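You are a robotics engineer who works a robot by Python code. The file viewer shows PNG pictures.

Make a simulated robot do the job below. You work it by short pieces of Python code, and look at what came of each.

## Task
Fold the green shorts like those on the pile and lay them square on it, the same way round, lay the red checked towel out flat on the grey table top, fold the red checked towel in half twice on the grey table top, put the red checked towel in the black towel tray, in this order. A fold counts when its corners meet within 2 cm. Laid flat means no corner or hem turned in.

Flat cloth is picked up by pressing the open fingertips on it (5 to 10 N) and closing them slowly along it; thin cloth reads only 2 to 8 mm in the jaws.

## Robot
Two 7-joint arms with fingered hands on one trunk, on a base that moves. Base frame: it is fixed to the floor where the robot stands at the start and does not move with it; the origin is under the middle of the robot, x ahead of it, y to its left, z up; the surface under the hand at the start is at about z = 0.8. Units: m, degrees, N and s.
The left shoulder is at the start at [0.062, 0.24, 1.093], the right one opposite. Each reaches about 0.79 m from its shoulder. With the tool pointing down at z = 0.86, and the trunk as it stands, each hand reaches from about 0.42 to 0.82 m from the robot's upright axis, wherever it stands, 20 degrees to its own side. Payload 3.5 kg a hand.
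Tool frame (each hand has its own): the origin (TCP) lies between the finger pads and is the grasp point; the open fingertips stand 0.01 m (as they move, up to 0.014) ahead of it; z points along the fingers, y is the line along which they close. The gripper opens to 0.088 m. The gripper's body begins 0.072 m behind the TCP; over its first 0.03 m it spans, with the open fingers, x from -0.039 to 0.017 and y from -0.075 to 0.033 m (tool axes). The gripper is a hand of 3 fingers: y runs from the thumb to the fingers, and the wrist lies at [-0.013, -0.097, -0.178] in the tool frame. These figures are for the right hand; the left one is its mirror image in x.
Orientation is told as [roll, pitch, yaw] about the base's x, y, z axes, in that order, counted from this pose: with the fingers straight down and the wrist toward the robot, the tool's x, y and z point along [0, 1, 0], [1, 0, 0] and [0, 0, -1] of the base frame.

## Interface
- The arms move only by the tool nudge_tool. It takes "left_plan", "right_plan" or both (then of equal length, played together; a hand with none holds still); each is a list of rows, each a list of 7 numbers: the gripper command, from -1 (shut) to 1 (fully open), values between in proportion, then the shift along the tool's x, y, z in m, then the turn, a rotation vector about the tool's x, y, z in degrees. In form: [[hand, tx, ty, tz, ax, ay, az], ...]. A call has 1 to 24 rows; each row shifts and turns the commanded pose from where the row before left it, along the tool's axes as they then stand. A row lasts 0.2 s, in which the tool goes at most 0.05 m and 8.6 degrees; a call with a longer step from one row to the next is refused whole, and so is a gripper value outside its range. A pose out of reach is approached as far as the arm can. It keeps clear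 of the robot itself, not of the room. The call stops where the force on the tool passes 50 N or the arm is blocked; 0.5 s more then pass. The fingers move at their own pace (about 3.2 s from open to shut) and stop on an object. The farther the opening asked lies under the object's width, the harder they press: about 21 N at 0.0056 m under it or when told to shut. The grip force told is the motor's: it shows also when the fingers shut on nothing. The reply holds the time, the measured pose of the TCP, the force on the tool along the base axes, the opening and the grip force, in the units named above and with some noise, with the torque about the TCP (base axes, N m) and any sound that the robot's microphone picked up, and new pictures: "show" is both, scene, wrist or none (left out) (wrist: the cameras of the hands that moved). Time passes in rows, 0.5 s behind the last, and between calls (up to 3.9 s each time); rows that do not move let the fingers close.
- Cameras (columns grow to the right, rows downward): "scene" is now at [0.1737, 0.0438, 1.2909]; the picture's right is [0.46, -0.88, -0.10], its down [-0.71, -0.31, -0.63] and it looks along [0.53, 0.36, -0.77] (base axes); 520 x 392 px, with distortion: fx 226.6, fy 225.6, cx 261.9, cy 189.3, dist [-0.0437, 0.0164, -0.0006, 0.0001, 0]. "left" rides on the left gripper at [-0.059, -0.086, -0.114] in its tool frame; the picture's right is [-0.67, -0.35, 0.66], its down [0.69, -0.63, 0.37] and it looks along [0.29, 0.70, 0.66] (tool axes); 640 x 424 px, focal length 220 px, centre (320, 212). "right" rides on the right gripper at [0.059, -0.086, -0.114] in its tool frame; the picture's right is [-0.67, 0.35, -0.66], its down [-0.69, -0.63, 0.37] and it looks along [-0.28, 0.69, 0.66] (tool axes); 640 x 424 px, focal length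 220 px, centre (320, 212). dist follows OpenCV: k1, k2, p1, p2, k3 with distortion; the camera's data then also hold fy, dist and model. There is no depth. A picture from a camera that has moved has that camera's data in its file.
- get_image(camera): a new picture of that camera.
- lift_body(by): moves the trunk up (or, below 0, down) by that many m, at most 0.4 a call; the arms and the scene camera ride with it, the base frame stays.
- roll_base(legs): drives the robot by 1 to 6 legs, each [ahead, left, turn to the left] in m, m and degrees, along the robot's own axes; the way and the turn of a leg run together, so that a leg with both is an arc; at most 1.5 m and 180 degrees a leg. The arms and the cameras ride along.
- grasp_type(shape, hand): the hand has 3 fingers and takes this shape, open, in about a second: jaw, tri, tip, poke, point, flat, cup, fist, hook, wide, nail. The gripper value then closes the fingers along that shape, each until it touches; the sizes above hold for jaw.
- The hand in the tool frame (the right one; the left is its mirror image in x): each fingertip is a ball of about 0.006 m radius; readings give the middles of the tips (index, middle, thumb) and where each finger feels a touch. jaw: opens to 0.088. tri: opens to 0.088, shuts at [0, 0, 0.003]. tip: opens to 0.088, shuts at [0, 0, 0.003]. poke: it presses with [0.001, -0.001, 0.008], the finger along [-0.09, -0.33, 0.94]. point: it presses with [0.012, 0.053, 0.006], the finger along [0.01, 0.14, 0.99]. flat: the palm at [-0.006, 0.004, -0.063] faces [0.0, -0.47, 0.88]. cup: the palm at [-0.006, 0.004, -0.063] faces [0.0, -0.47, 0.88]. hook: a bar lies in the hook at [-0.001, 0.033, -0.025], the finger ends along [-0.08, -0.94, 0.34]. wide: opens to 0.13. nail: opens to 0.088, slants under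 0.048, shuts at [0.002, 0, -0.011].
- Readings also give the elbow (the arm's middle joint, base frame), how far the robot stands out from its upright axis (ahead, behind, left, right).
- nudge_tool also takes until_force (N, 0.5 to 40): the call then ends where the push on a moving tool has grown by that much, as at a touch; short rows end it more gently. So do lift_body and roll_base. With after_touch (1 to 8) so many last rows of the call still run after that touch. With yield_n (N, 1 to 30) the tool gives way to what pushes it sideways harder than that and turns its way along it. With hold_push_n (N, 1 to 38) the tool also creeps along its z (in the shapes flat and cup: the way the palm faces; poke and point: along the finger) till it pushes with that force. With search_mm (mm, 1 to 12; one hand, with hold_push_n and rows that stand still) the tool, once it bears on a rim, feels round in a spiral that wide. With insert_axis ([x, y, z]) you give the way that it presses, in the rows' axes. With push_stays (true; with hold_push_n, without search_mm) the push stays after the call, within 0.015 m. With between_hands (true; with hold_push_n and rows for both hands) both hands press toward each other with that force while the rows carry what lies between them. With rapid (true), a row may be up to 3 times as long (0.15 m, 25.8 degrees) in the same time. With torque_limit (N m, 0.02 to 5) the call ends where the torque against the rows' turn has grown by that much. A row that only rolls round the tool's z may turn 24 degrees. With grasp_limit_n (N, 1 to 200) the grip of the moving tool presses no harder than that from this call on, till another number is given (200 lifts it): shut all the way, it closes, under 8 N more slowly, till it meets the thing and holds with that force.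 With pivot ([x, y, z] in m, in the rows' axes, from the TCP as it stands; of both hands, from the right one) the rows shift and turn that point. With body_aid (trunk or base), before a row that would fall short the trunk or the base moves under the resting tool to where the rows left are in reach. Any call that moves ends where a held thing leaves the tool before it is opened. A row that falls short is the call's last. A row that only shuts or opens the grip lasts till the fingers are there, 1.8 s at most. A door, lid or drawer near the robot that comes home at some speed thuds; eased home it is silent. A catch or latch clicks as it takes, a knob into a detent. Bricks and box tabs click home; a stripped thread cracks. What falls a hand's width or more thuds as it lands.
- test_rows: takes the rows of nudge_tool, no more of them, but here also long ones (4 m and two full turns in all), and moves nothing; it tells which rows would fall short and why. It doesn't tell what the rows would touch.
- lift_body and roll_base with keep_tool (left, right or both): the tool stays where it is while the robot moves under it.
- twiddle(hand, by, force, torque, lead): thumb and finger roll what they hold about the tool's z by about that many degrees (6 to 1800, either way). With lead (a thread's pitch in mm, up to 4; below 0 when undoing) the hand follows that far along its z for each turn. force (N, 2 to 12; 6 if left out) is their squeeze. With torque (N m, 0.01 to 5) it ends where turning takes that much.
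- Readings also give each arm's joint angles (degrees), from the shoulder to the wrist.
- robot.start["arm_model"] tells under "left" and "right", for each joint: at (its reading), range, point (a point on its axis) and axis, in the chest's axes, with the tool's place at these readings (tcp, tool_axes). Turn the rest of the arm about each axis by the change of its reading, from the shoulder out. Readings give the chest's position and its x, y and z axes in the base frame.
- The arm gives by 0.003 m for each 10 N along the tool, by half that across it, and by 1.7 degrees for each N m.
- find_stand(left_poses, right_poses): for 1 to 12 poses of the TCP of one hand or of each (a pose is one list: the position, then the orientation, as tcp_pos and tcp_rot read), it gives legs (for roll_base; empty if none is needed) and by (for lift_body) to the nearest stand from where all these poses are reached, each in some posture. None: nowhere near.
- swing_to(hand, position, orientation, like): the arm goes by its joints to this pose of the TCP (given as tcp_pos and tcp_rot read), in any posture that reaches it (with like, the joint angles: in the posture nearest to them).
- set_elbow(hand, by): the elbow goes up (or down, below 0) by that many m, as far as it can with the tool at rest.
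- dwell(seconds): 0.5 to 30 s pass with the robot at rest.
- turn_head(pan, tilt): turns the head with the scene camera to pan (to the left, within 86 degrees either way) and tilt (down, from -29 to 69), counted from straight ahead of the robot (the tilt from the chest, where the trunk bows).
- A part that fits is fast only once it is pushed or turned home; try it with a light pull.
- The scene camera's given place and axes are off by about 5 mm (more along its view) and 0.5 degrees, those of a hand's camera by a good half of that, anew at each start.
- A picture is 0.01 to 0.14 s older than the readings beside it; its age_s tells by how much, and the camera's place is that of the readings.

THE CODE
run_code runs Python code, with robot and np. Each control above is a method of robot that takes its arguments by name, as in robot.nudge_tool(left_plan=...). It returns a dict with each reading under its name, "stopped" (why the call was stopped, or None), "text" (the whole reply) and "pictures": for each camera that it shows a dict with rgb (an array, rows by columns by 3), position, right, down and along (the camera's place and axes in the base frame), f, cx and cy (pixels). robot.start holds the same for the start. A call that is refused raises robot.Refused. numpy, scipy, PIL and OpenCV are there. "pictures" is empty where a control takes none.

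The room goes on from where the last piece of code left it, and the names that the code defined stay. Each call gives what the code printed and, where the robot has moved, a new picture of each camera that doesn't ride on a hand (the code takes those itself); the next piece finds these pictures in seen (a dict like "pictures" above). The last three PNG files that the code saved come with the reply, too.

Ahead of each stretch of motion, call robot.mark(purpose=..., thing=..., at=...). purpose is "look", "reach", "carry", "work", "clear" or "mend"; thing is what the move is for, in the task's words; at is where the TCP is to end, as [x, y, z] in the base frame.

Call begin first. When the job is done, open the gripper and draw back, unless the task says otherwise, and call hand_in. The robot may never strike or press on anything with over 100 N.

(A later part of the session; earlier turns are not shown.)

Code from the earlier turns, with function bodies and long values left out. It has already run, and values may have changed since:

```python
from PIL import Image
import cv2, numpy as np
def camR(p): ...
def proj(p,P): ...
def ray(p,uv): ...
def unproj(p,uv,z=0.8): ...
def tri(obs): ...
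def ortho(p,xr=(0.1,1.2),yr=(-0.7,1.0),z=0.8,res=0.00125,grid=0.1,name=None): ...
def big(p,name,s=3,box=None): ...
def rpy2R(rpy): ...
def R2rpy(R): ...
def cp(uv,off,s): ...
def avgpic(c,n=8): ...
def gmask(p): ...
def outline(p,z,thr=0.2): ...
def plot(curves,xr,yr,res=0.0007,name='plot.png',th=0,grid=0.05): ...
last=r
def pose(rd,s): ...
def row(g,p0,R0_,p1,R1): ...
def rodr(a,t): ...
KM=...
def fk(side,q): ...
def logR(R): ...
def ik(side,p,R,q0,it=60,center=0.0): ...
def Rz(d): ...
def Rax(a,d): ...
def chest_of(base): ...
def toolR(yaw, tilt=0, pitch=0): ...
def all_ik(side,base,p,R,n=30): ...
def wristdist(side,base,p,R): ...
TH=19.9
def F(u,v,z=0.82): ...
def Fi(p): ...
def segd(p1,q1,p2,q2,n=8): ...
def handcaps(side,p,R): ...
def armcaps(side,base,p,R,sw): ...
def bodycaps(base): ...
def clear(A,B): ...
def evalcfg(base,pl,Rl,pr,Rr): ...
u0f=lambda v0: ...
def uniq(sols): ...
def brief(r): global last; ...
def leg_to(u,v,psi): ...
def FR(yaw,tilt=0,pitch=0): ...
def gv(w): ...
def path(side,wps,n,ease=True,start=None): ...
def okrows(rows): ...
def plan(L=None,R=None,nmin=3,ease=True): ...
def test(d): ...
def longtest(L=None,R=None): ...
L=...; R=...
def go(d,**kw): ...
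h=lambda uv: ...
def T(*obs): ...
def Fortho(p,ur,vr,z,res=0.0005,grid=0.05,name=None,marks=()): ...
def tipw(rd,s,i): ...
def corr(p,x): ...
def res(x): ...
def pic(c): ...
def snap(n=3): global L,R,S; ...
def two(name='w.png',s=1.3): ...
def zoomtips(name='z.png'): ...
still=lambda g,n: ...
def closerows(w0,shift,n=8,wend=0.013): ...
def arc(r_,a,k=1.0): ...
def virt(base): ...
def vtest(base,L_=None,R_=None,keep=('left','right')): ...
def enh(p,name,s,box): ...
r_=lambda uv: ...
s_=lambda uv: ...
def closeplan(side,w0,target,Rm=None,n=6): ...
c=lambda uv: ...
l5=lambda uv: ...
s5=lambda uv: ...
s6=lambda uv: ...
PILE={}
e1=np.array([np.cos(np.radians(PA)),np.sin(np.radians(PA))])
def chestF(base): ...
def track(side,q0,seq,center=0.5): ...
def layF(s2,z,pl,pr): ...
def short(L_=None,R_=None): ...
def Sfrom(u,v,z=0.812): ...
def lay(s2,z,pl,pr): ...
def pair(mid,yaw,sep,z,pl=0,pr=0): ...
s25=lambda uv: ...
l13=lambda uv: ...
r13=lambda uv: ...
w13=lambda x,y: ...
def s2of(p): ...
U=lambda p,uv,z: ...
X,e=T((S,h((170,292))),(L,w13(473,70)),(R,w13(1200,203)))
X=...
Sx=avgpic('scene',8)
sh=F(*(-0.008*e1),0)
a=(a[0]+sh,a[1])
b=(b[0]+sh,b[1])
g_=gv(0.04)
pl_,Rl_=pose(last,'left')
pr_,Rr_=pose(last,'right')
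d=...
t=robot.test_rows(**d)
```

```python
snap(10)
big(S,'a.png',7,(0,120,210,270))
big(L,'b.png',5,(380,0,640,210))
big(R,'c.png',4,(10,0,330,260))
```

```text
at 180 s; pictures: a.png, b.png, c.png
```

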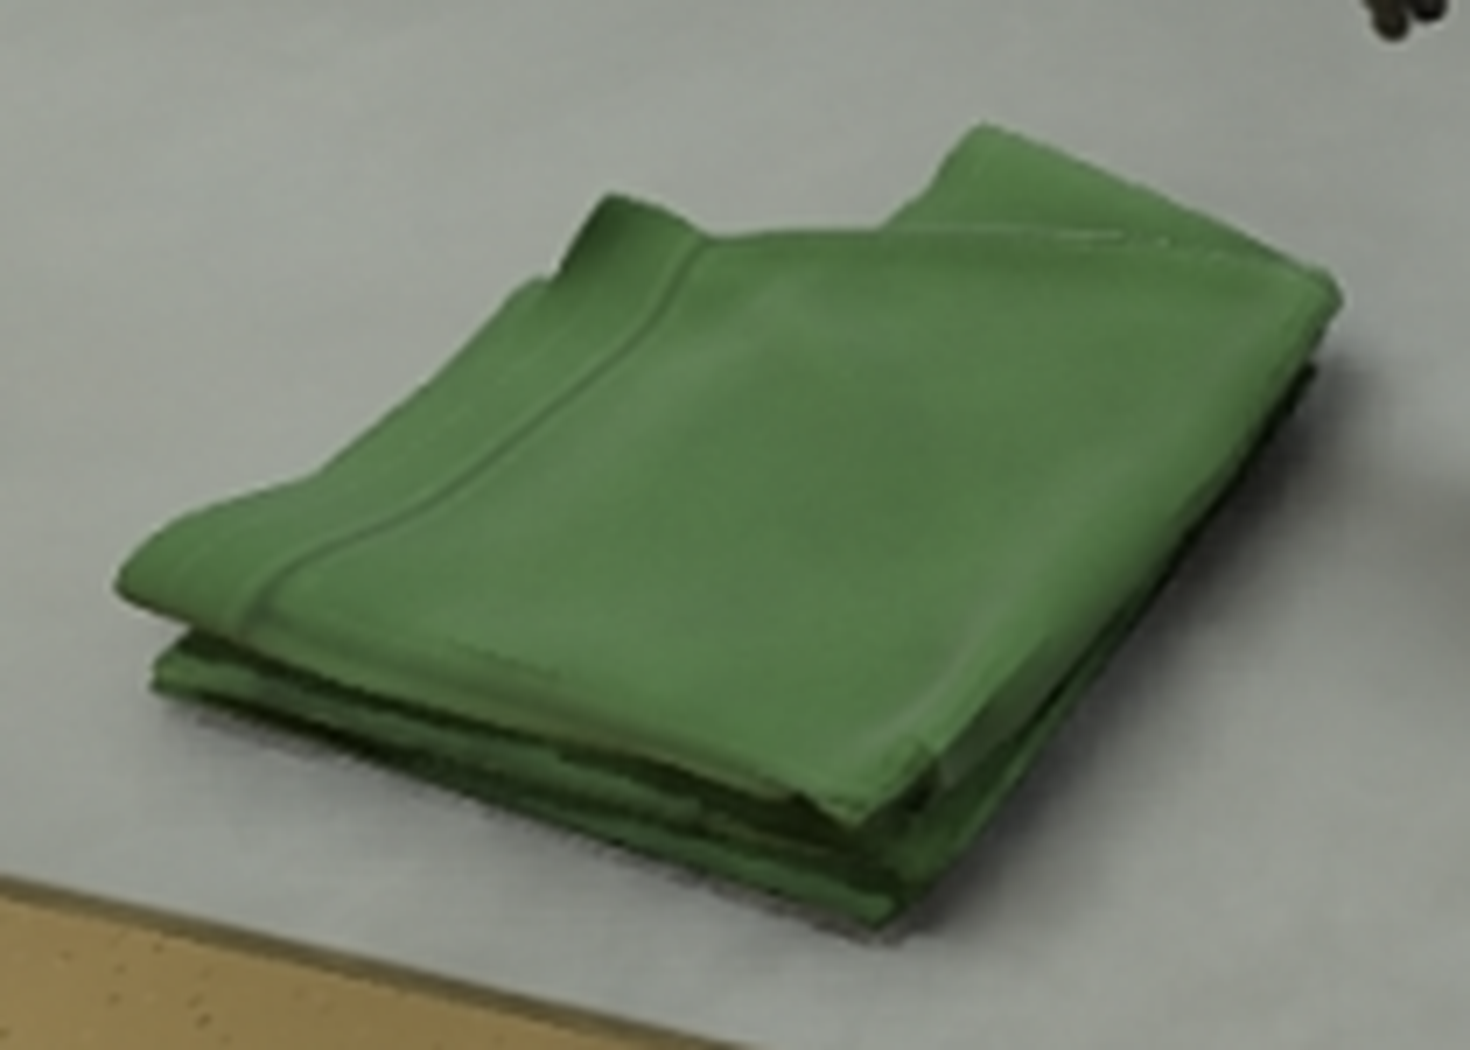

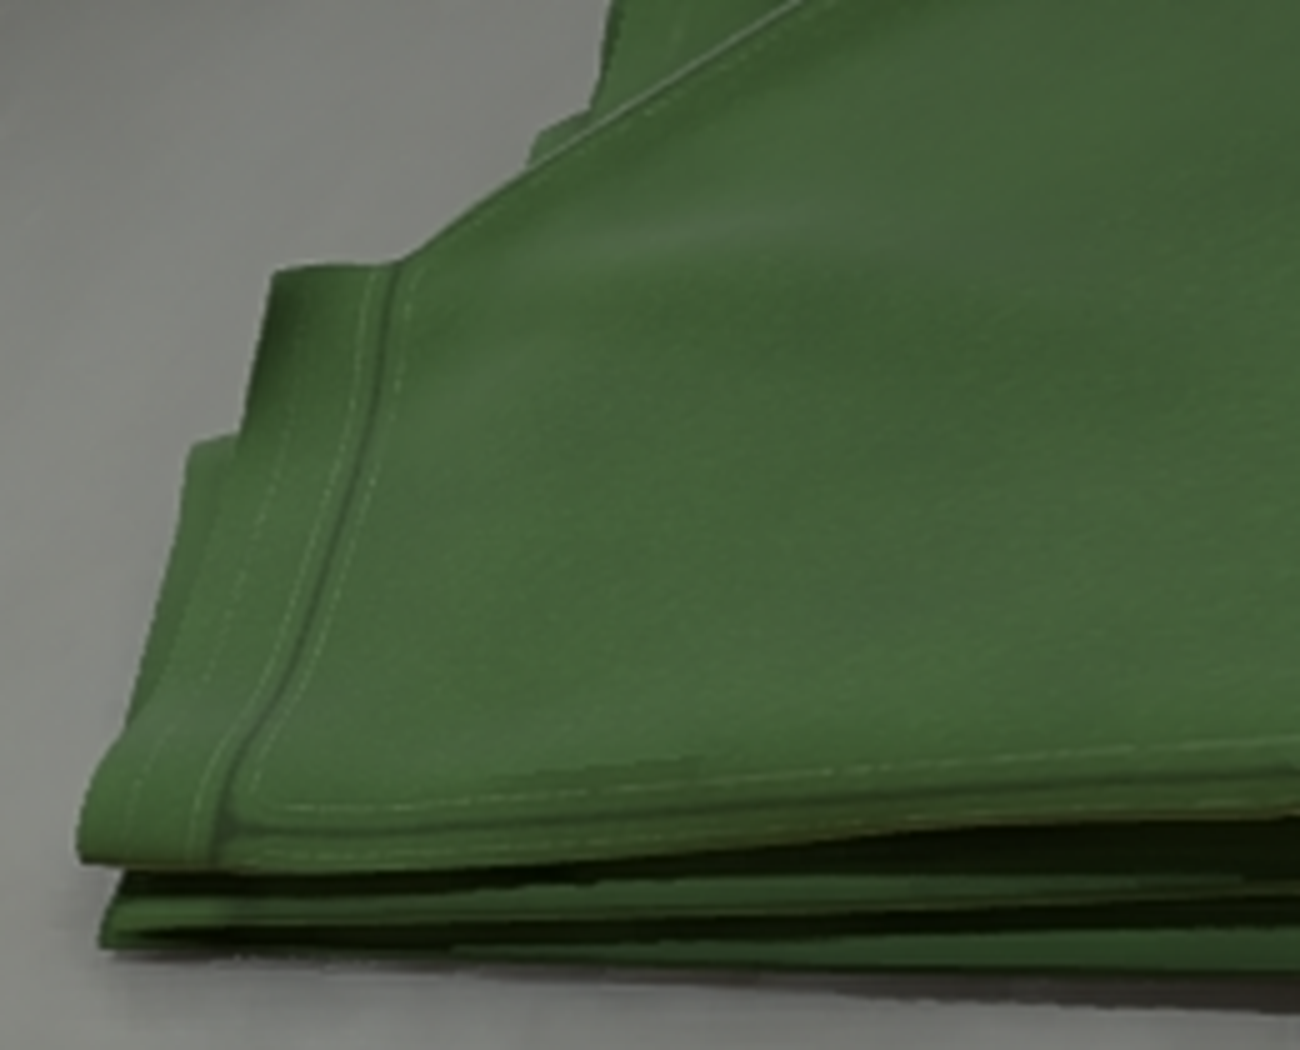

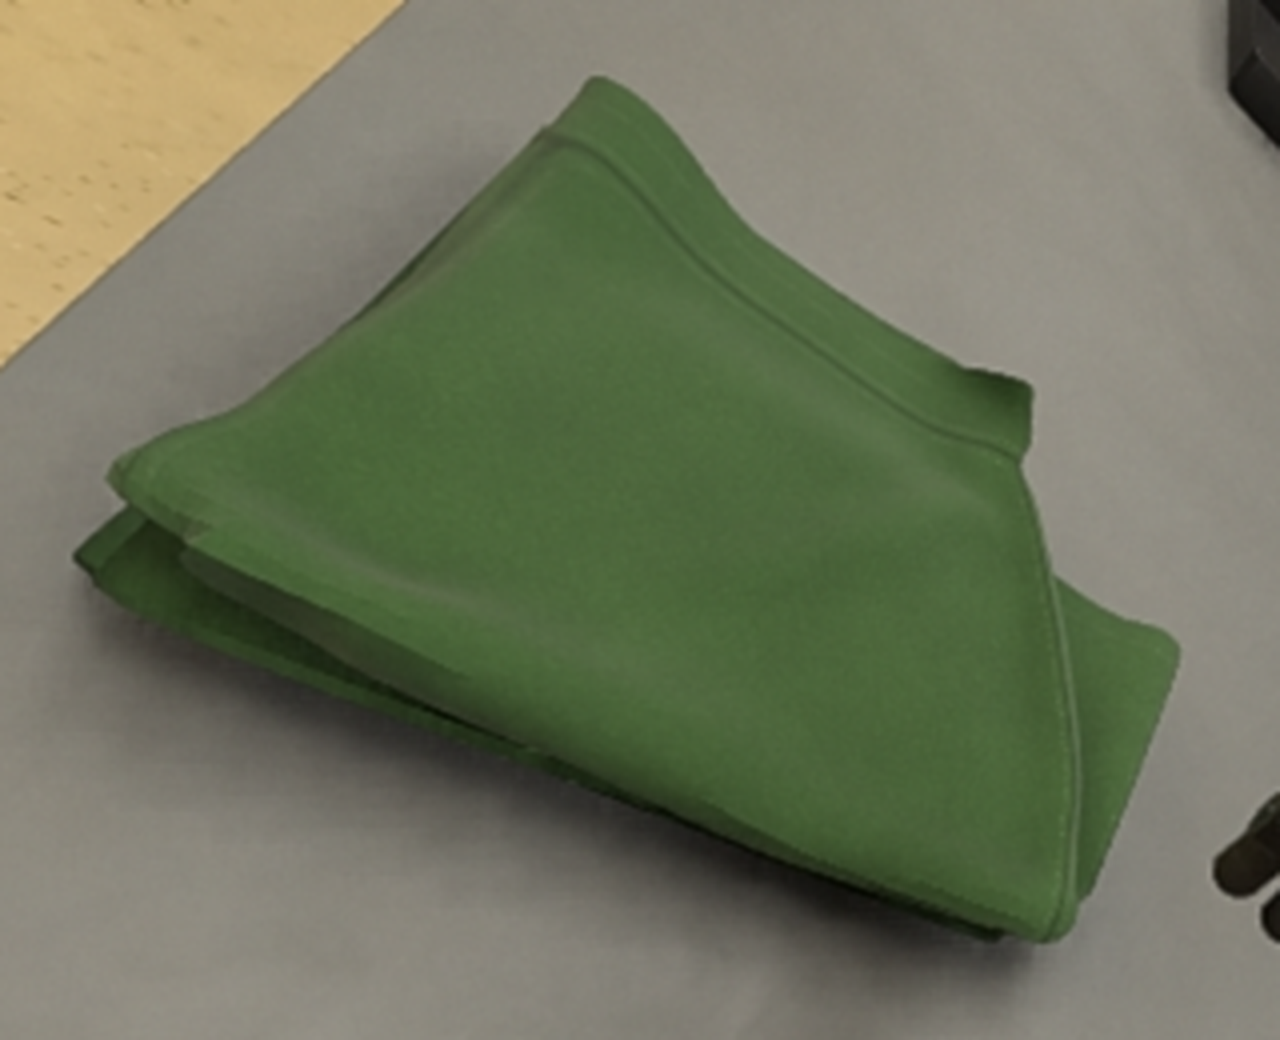

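```python
cs=lambda x,y:(S,cp((x,y),(0,120),7)); cl=lambda x,y:(L,cp((x,y),(380,0),5)); cr_=lambda x,y:(R,cp((x,y),(10,0),4))
M={}
for k,obs in dict(wtop=(cs(610,193),cl(273,272),cr_(1032,386)),wbot=(cs(527,280),cl(190,446)),wnotch=(cs(706,237),cl(400,262),cr_(1020,460)),
  wnear=(cs(114,586),cl(78,845),cr_(595,75)),hem=(cs(982,122),cr_(1178,642)),foldfar=(cs(1338,290),cr_(1065,930)),crotch=(cs(850,826),cr_(108,478))).items():
    X,e=T(*obs); M[k]=X; print(k,X,e,np.round(s2of(X),3))
print(np.linalg.norm(M['wtop']-M['wbot']),M['wtop']-M['wbot'])
for k,v in PILE.items(): print(k,np.round(s2of(v),3),v[2], np.round((proj(L,F(*v))-[380,0])*5+2), np.round((proj(S,F(*v))-[0,120])*7+3))
```

```text
wtop [ 0.5465 -0.4162  0.8786] [0.0008, 0.0014, 0.0009] [ 0.242 -0.061]
wbot [ 0.5264 -0.3815  0.846 ] [0.0015, 0.0015] [ 0.273 -0.085]
wnotch [ 0.5507 -0.4452  0.8603] [0.0022, 0.0011, 0.0013] [ 0.214 -0.052]
wnear [ 0.3647 -0.3671  0.8555] [0.0019, 0.0014, 0.0007] [ 0.264 -0.247]
hem [ 0.6481 -0.5041  0.8562] [0.0005, 0.0005] [0.169 0.053]
foldfar [ 0.5932 -0.6734  0.8461] [0.0013, 0.0013] [-0.006  0.023]
crotch [ 0.325  -0.6159  0.8542] [0.0009, 0.0009] [ 0.012 -0.251]
0.05168036377580953 [ 0.0201 -0.0347  0.0326]
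waist_far [ 0.264 -0.067] 0.8244 [252. 443.] [608. 295.]
waist_near [ 0.264 -0.261] 0.8268 [104. 929.] [140. 667.]
fold_near [ 0.001 -0.25 ] 0.8311 [1768.  874.] [912. 874.]
hem_top [0.197 0.033] 0.8197 [541. 144.] [920. 201.]
hem_2 [0.184 0.052] 0.8181 [600.  84.] [973. 187.]
hem_3 [0.191 0.037] 0.7971 [576. 186.] [953. 239.]
waist_2 [ 0.268 -0.067] 0.8071 [258. 480.] [619. 324.]
waist_3 [ 0.269 -0.077] 0.7956 [259. 525.] [611. 359.]
waist_near3 [ 0.278 -0.259] 0.8062 [ 93. 952.] [149. 689.]
fold_near3 [ 0.015 -0.263] 0.816 [1540.  993.] [858. 921.]
fold_far [-0.001  0.025] 0.8264 [1770. -368.] [1330.  318.]
at 180 s; pictures: none, as the robot has not moved
```

```python
S_a,L_a,R_a=S,L,R
robot.mark(purpose="mend",thing="waist corners of the green shorts",at=[float(x) for x in F(0.545,-0.41,0.87)])
r=robot.roll_base(legs=[leg_to(0.005,-0.40,-5)]); brief(r)
r=robot.turn_head(pan=0,tilt=52); brief(r)
snap(8); big(S,'s.png',2); two()
```

```text
L F [ 0.5535 -0.2224  1.0187] rot [-0.2, -0.3, 17.1] f [-1.6, 1.6, -0.3] w 0.0592 gf 0.1 q [117.0, 81.5, -91.6, 118.6, 98.1, -79.3, 92.6]
R F [ 0.5143 -0.6883  1.0198] rot [-0.2, -0.2, 30.3] f [-0.1, 0.0, -1.1] w 0.0568 gf 0.0 q [74.5, 80.1, -39.9, 114.4, 103.9, -89.8, 64.7]
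base F [ 0.0012 -0.3962] -4.9 chest [0.1706, -0.3615, 1.0937] head [-37.9, 37.9] t 184.1 stopped None
L F [ 0.5531 -0.2229  1.0191] rot [-0.1, -0.3, 17.1] f [-1.9, 2.6, 0.1] w 0.0592 gf 0.1 q [117.0, 81.5, -91.6, 118.6, 98.1, -79.3, 92.6]
R F [ 0.5139 -0.689   1.02  ] rot [-0.1, -0.2, 30.3] f [0.1, -0.1, -1.2] w 0.0568 gf 0.0 q [74.5, 80.1, -39.9, 114.4, 103.9, -89.8, 64.7]
base F [ 0.0012 -0.3963] -4.9 chest [0.1704, -0.3622, 1.0938] head [0.0, 52.0] t 185.6 stopped None
at 186 s; pictures: scene, s.png, w.png
```

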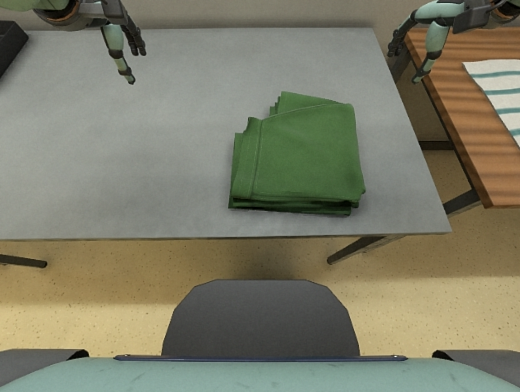

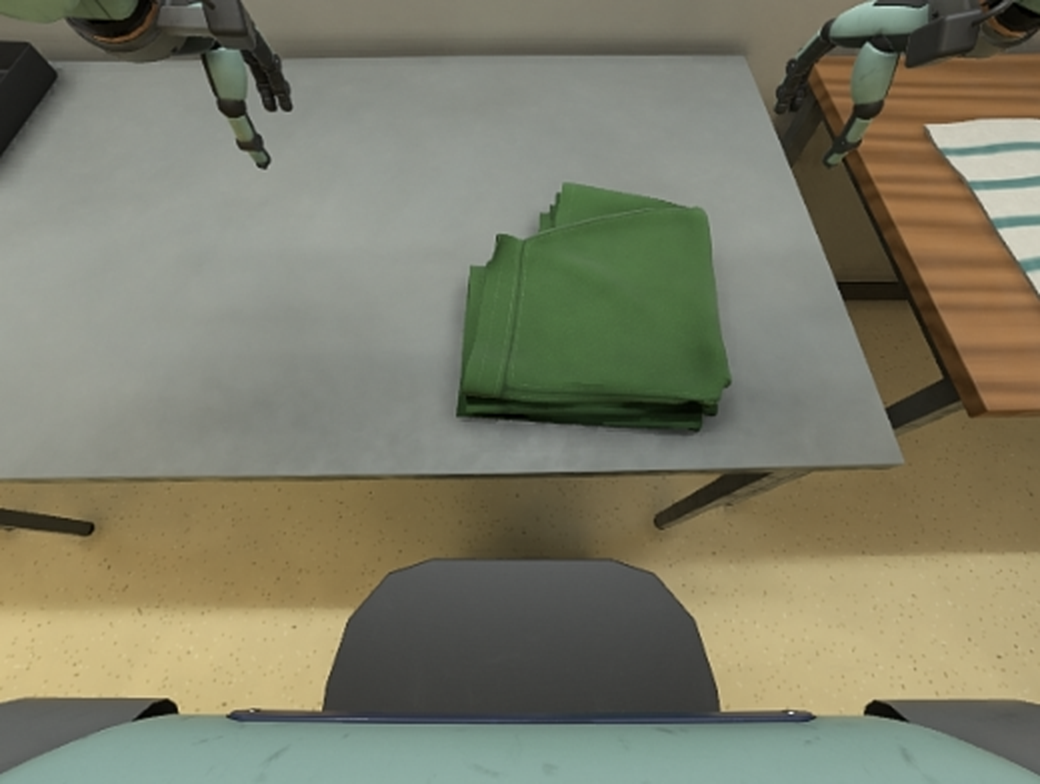

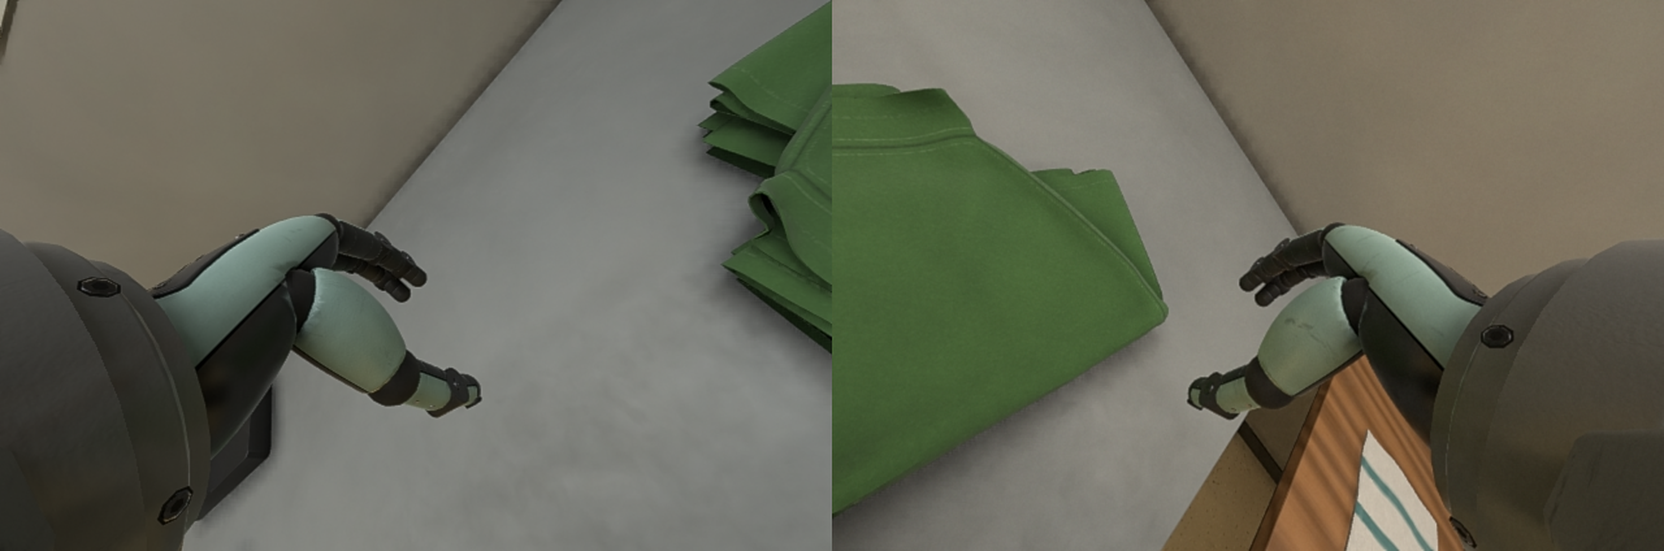

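```python
snap(12)
big(L,'a.png',6,(500,20,640,280))
big(S,'b.png',8,(215,80,380,225))
big(R,'c.png',5,(0,40,280,280))
```

```text
at 186 s; pictures: a.png, b.png, c.png
```

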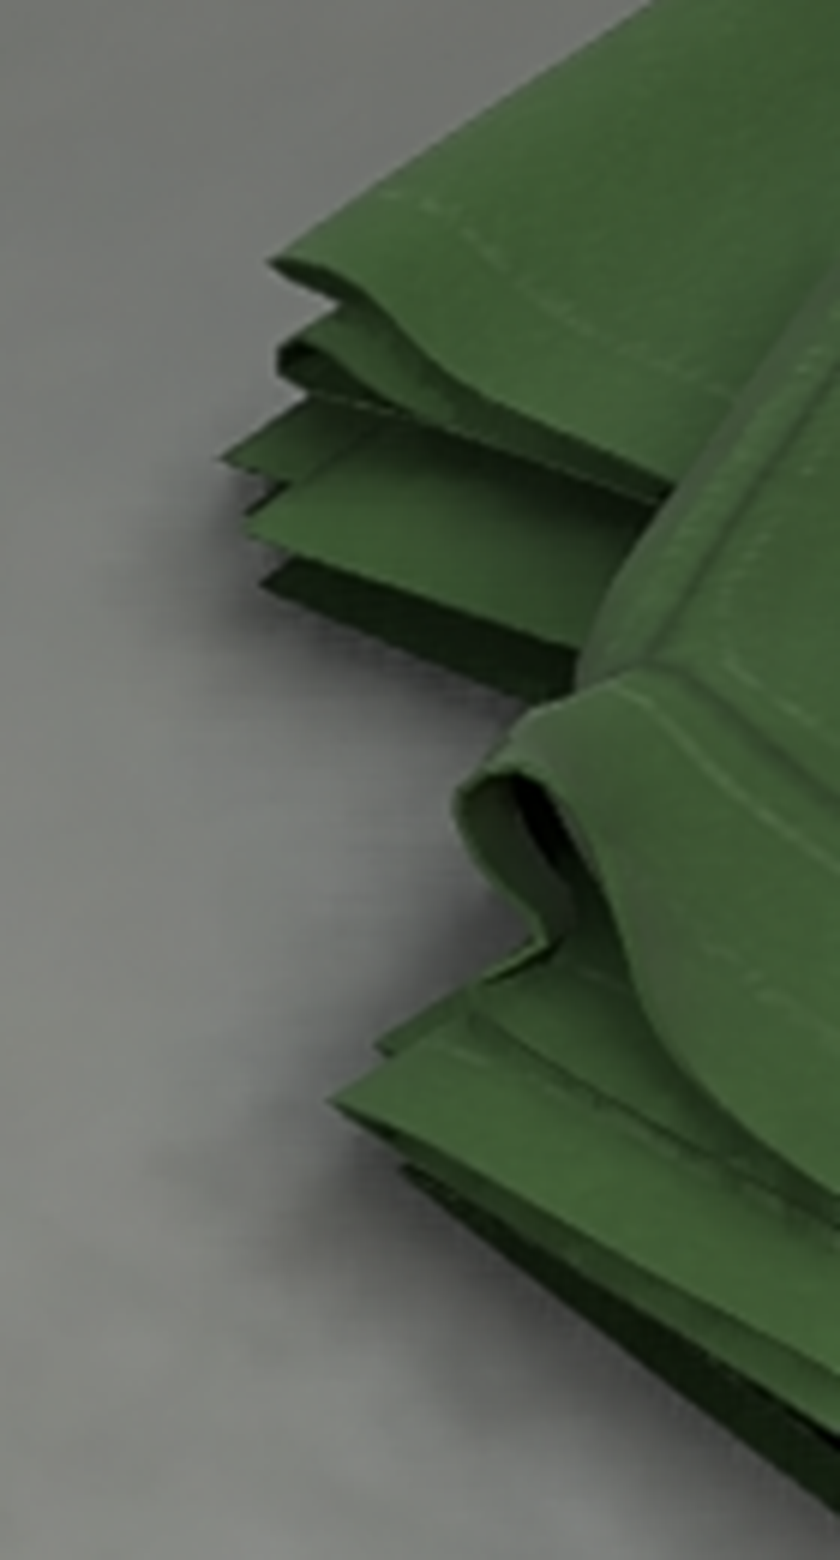

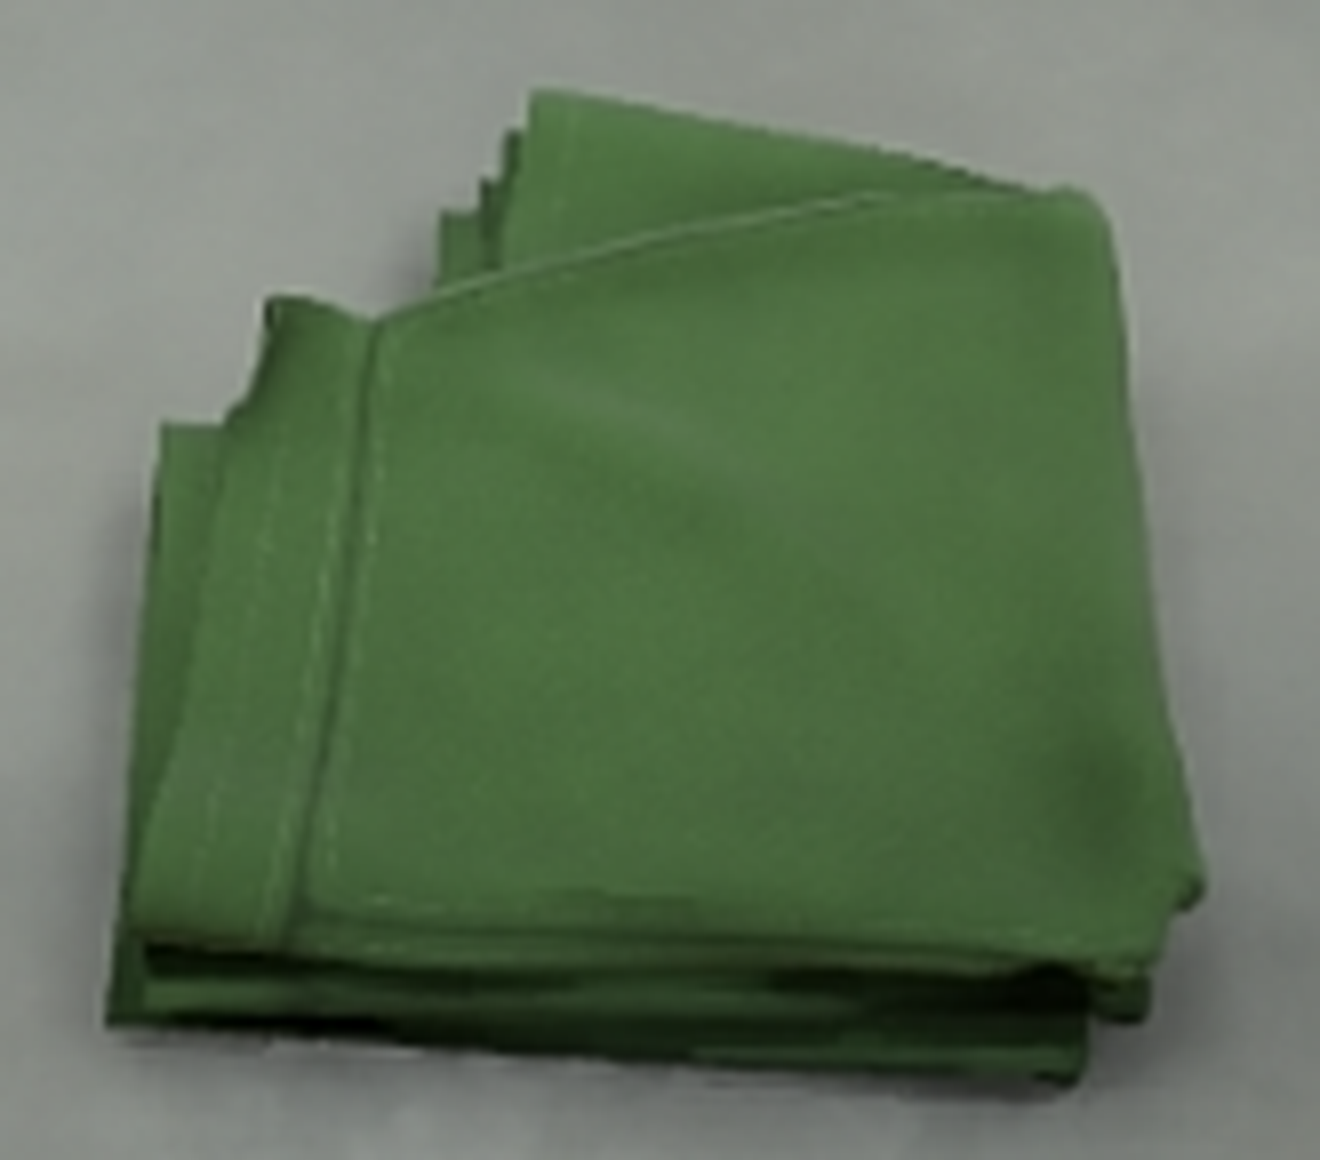

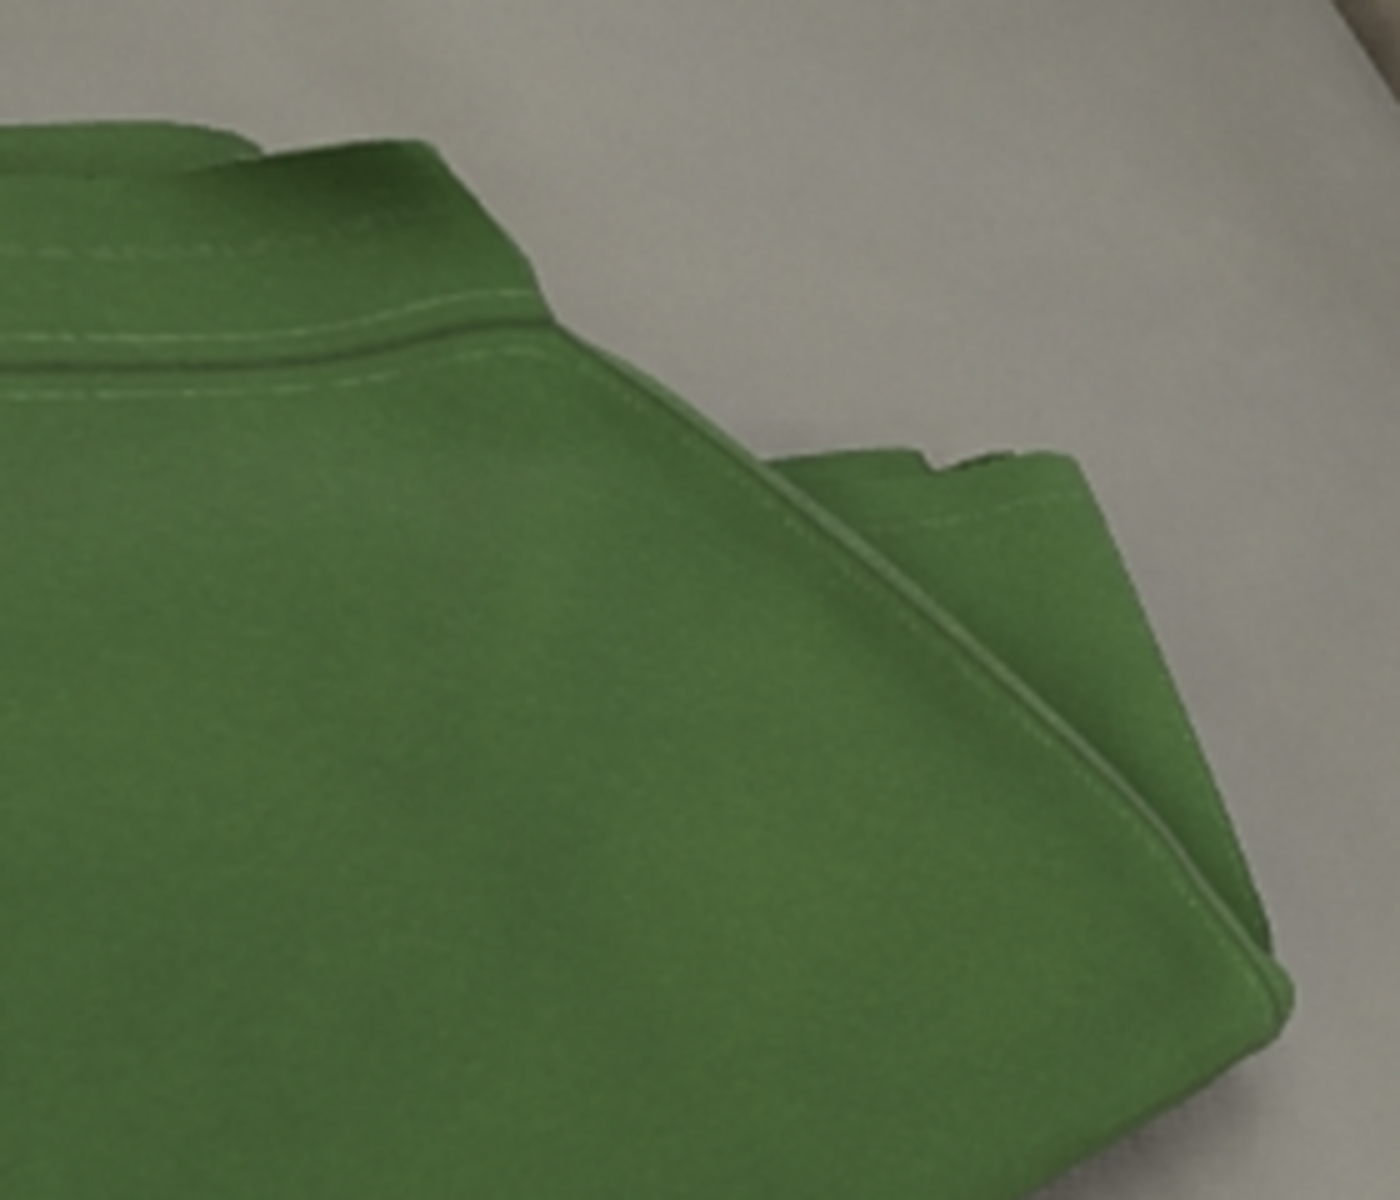

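```python
cl=lambda x,y:(L,cp((x,y),(500,20),6)); cs=lambda x,y:(S,cp((x,y),(215,80),8)); cr_=lambda x,y:(R,cp((x,y),(0,40),5))
M={}
for k,obs in dict(wtop=(cl(510,765),cs(272,298),cr_(425,143)),wbot=(cl(328,1101),cs(162,424)),notch=(cl(652,660),cs(375,322),cr_(552,322)),
   hemtop=(cl(268,262),cs(532,92),cr_(1075,460)),hem2=(cl(279,352),cs(506,132)),pile_hem_top=(cl(245,530),cs(442,212)),pile_hem2=(cl(220,460),cs(482,180))).items():
    X,e=T(*obs); M[k]=X; print(k,X,e,np.round(s2of(X),3))
for k,v in PILE.items(): print(k,v, np.round((proj(L,F(*v))-[500,20])*6+2.5), np.round((proj(S,F(*v))-[215,80])*8+3.5))
for z in (0.835,0.84,0.845,0.85): print(z,'kink',U(*cl(545,945),z),'loop far',U(*cl(455,805),z+0.02),'inner',U(*cl(470,1012),z))
print(Fi(L['position']),Fi(S['position']),Fi(R['position']))
```

```text
wtop [ 0.5476 -0.4146  0.8767] [0.0014, 0.0015, 0.0004] [ 0.243 -0.06 ]
wbot [ 0.5391 -0.3779  0.8347] [0.001, 0.001] [ 0.278 -0.073]
notch [ 0.552  -0.4448  0.8591] [0.0015, 0.0015, 0.0006] [ 0.214 -0.051]
hemtop [ 0.6533 -0.5043  0.8523] [0.0017, 0.0014, 0.0005] [0.17  0.058]
hem2 [ 0.6433 -0.4945  0.8444] [0.0004, 0.0004] [0.178 0.047]
pile_hem_top [ 0.6316 -0.4732  0.823 ] [0.0008, 0.0008] [0.197 0.032]
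pile_hem2 [ 0.6497 -0.4889  0.8188] [0.0008, 0.0008] [0.185 0.052]
waist_far [ 0.5435 -0.393   0.8244] [ 377. 1052.] [215. 429.]
waist_near [ 0.3516 -0.3652  0.8268] [-62998.   2739.] [ 142. 1004.]
fold_near [ 0.3243 -0.6268  0.8311] [-62998.  -8478.] [1142. 1017.]
hem_top [ 0.6326 -0.4741  0.8197] [244. 540.] [445. 215.]
hem_2 [ 0.6494 -0.4892  0.8181] [223. 465.] [484. 180.]
hem_3 [ 0.6358 -0.4806  0.7971] [256. 581.] [460. 255.]
waist_2 [ 0.5443 -0.3894  0.8071] [ 347. 1104.] [208. 463.]
waist_3 [ 0.5345 -0.3871  0.7956] [ 393. 1169.] [205. 510.]
waist_near3 [ 0.3549 -0.3519  0.8062] [-62998.   2647.] [ 102. 1024.]
fold_near3 [ 0.313  -0.6108  0.816 ] [-62998.  -1951.] [1074. 1082.]
fold_far [ 0.5957 -0.6684  0.8264] [-62998.   -532.] [1041.  250.]
0.835 kink [ 0.5381 -0.4143  0.835 ] loop far [ 0.5561 -0.4197  0.855 ] inner [ 0.5372 -0.4005  0.835 ]
0.84 kink [ 0.5369 -0.412   0.84  ] loop far [ 0.5544 -0.4171  0.86  ] inner [ 0.5359 -0.3984  0.84  ]
0.845 kink [ 0.5357 -0.4096  0.845 ] loop far [ 0.5528 -0.4145  0.865 ] inner [ 0.5347 -0.3963  0.845 ]
0.85 kink [ 0.5344 -0.4073  0.85  ] loop far [ 0.5512 -0.4118  0.87  ] inner [ 0.5335 -0.3942  0.85  ]
[ 0.4652 -0.2752  1.132 ] [ 0.173  -0.4106  1.2732] [ 0.4158 -0.6458  1.138 ]
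at 186 s; pictures: none, as the robot has not moved
```

```python
d=plan(L=[(0.55,F(0.57,-0.27,0.96),FR(-55,0,20),gv(0.05)),(1,F(0.575,-0.33,0.895),FR(-90,0,42),gv(0.05))],nmin=10)
t=robot.test_rows(**d); print(len(d['left_plan']),t['text'].split('\n')[0:2])
if 'every row' in t['text']:
    r=go(d)
    snap(10); big(L,'a.png',2.5); big(S,'s.png',2)
```

```text
15 ['every row is in reach', 'left fingertips at the last pose, as now bent (base frame): [[0.658, -0.144, 0.915], [0.672, -0.139, 0.917], [0.645, -0.091, 0.869]]']
L F [ 0.5758 -0.3303  0.8945] rot [-0.2, -42.0, -70.0] f [0.0, 3.5, -0.2] w 0.0496 gf 0.1 q [54.3, 49.3, -35.2, 78.5, 155.4, -69.1, -59.7]
R F [ 0.5144 -0.689   1.0196] rot [-0.2, -0.2, 30.2] f [0.1, -0.1, -1.9] w 0.0568 gf 0.0 q [74.6, 80.2, -39.8, 114.5, 104.0, -89.9, 64.8]
base F [ 0.0012 -0.3963] -4.9 chest [0.1716, -0.362, 1.0929] head [0.0, 52.0] t 189.0 stopped None
  >> left joints allow a turn about the tool's z of: [60.0, -50.0]
at 189 s; pictures: scene, a.png, s.png
```

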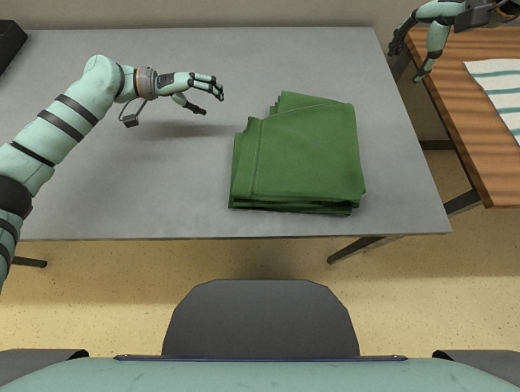

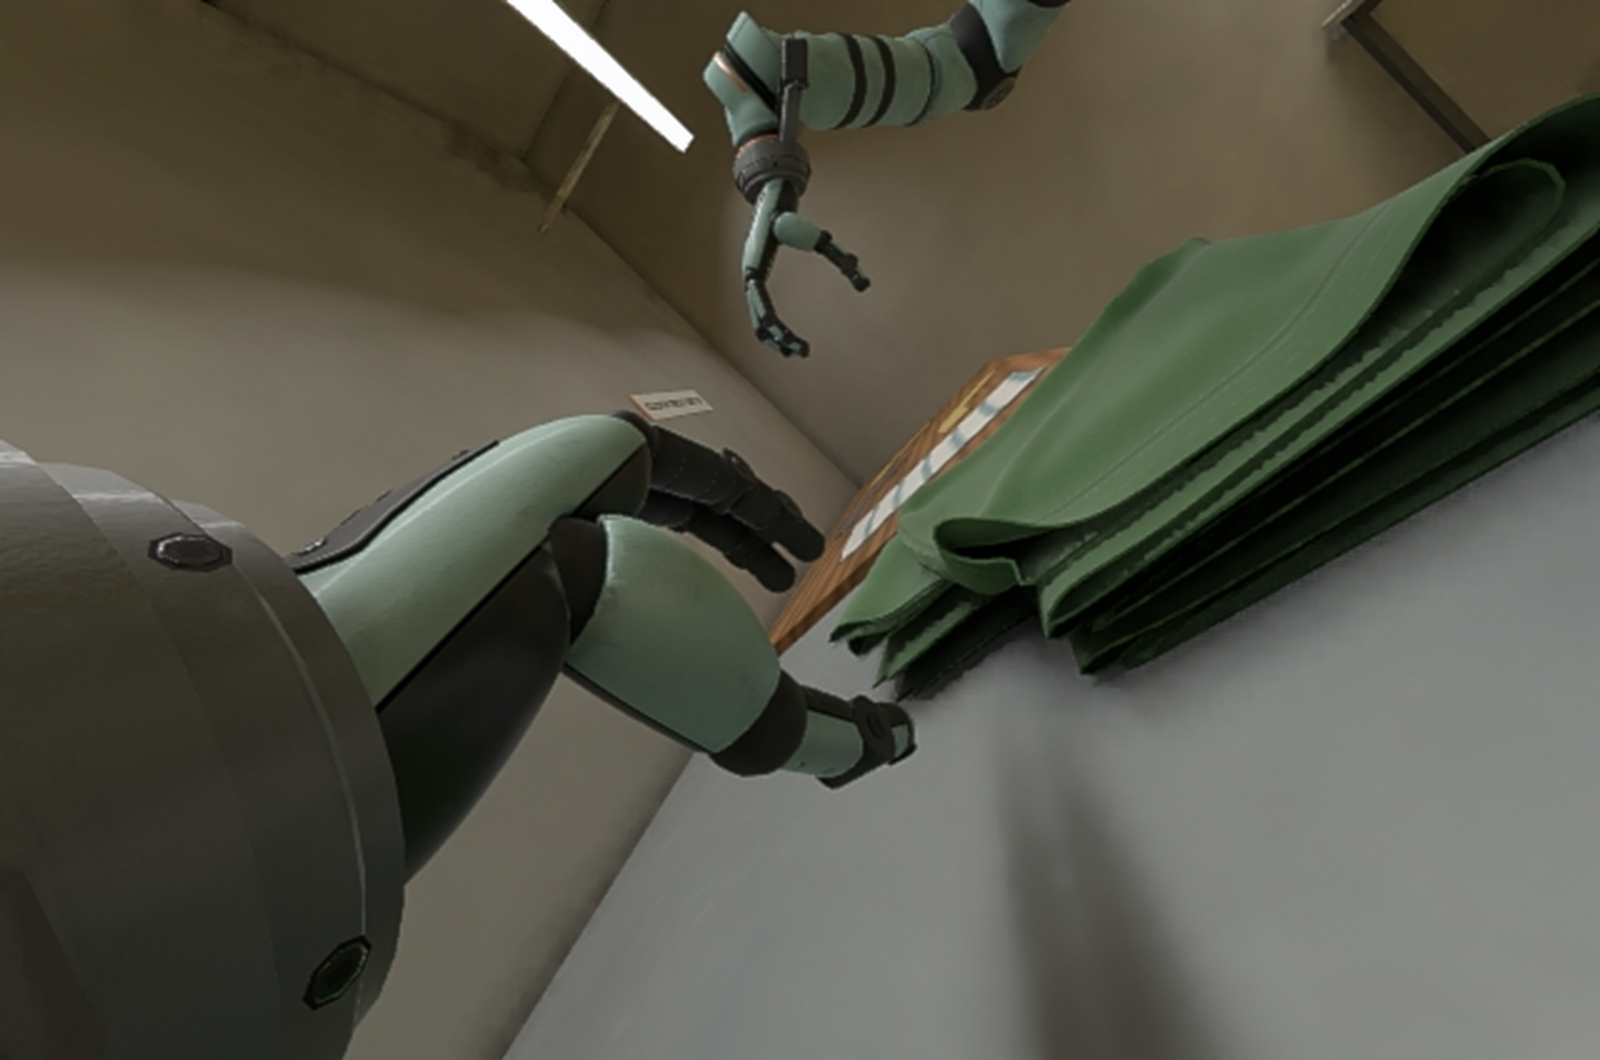

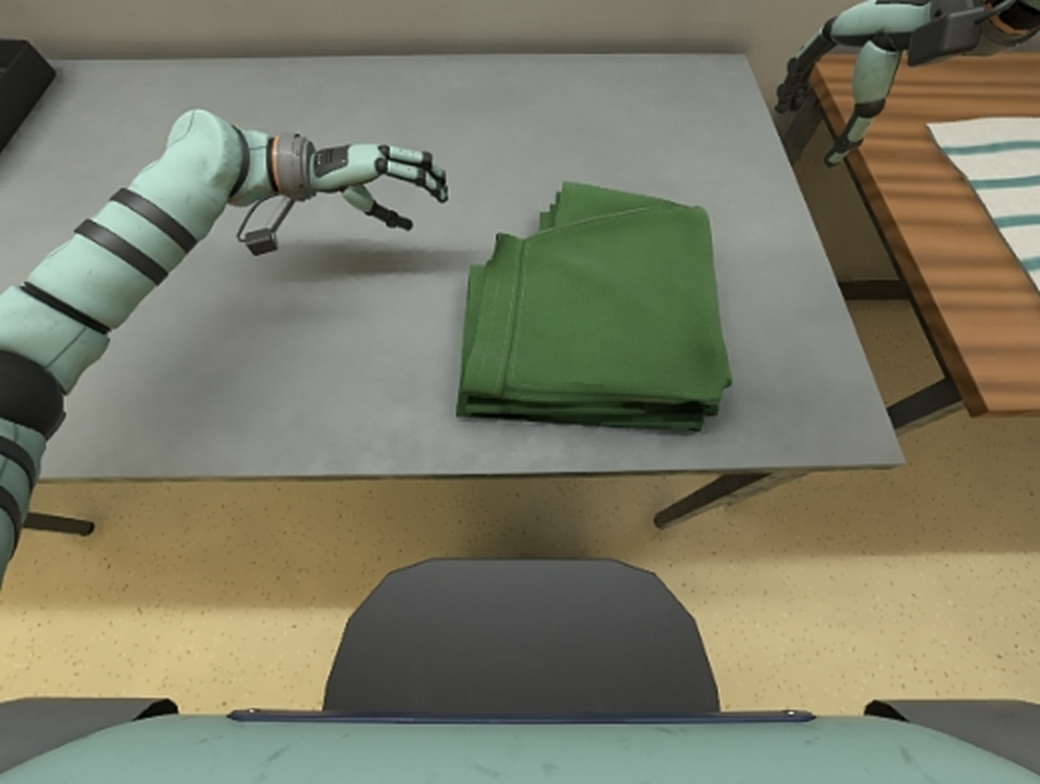

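```python
def plane_view(p,O,ex,ez,xr,zr,res,name,gain=2.0,grid=0.02):
    xs=np.arange(xr[0],xr[1],res*np.sign(xr[1]-xr[0])); zs=np.arange(zr[1],zr[0],-res)
    P=np.array(O)[None,None]+xs[None,:,None]*np.array(ex)+zs[:,None,None]*np.array(ez)
    uv=proj(p,P@Rz(TH).T).astype(np.float32)
    im=cv2.remap(p['rgb'],uv[...,0],uv[...,1],cv2.INTER_CUBIC)
    im=np.clip(255*(im/255.)**0.8*gain*0.8,0,255).astype(np.uint8).copy()
    for x in np.arange(np.ceil(min(xr)/grid)*grid,max(xr),grid):
        c=int(abs(x-xr[0])/res); cv2.line(im,(c,0),(c,12),(255,255,0),1); cv2.putText(im,'%.2f'%x,(c+2,24),0,0.45,(0,0,255),1)
        for z in np.arange(np.ceil(zr[0]/grid)*grid,zr[1],grid): cv2.circle(im,(c,int((zr[1]-z)/res)),1,(255,255,0),-1)
    for z in np.arange(np.ceil(zr[0]/grid)*grid,zr[1],grid):
        c=int((zr[1]-z)/res); cv2.putText(im,'%.2f'%z,(2,c),0,0.45,(0,0,255),1)
    Image.fromarray(im).save(name)
L_b=L
plane_view(L,(0,-0.41,0),(1,0,0),(0,0,1),(0.62,0.33),(0.77,0.90),0.0002,'a.png')
enh(L,'b.png',8,(320,170,480,290))
```

```text
at 189 s; pictures: a.png, b.png
```

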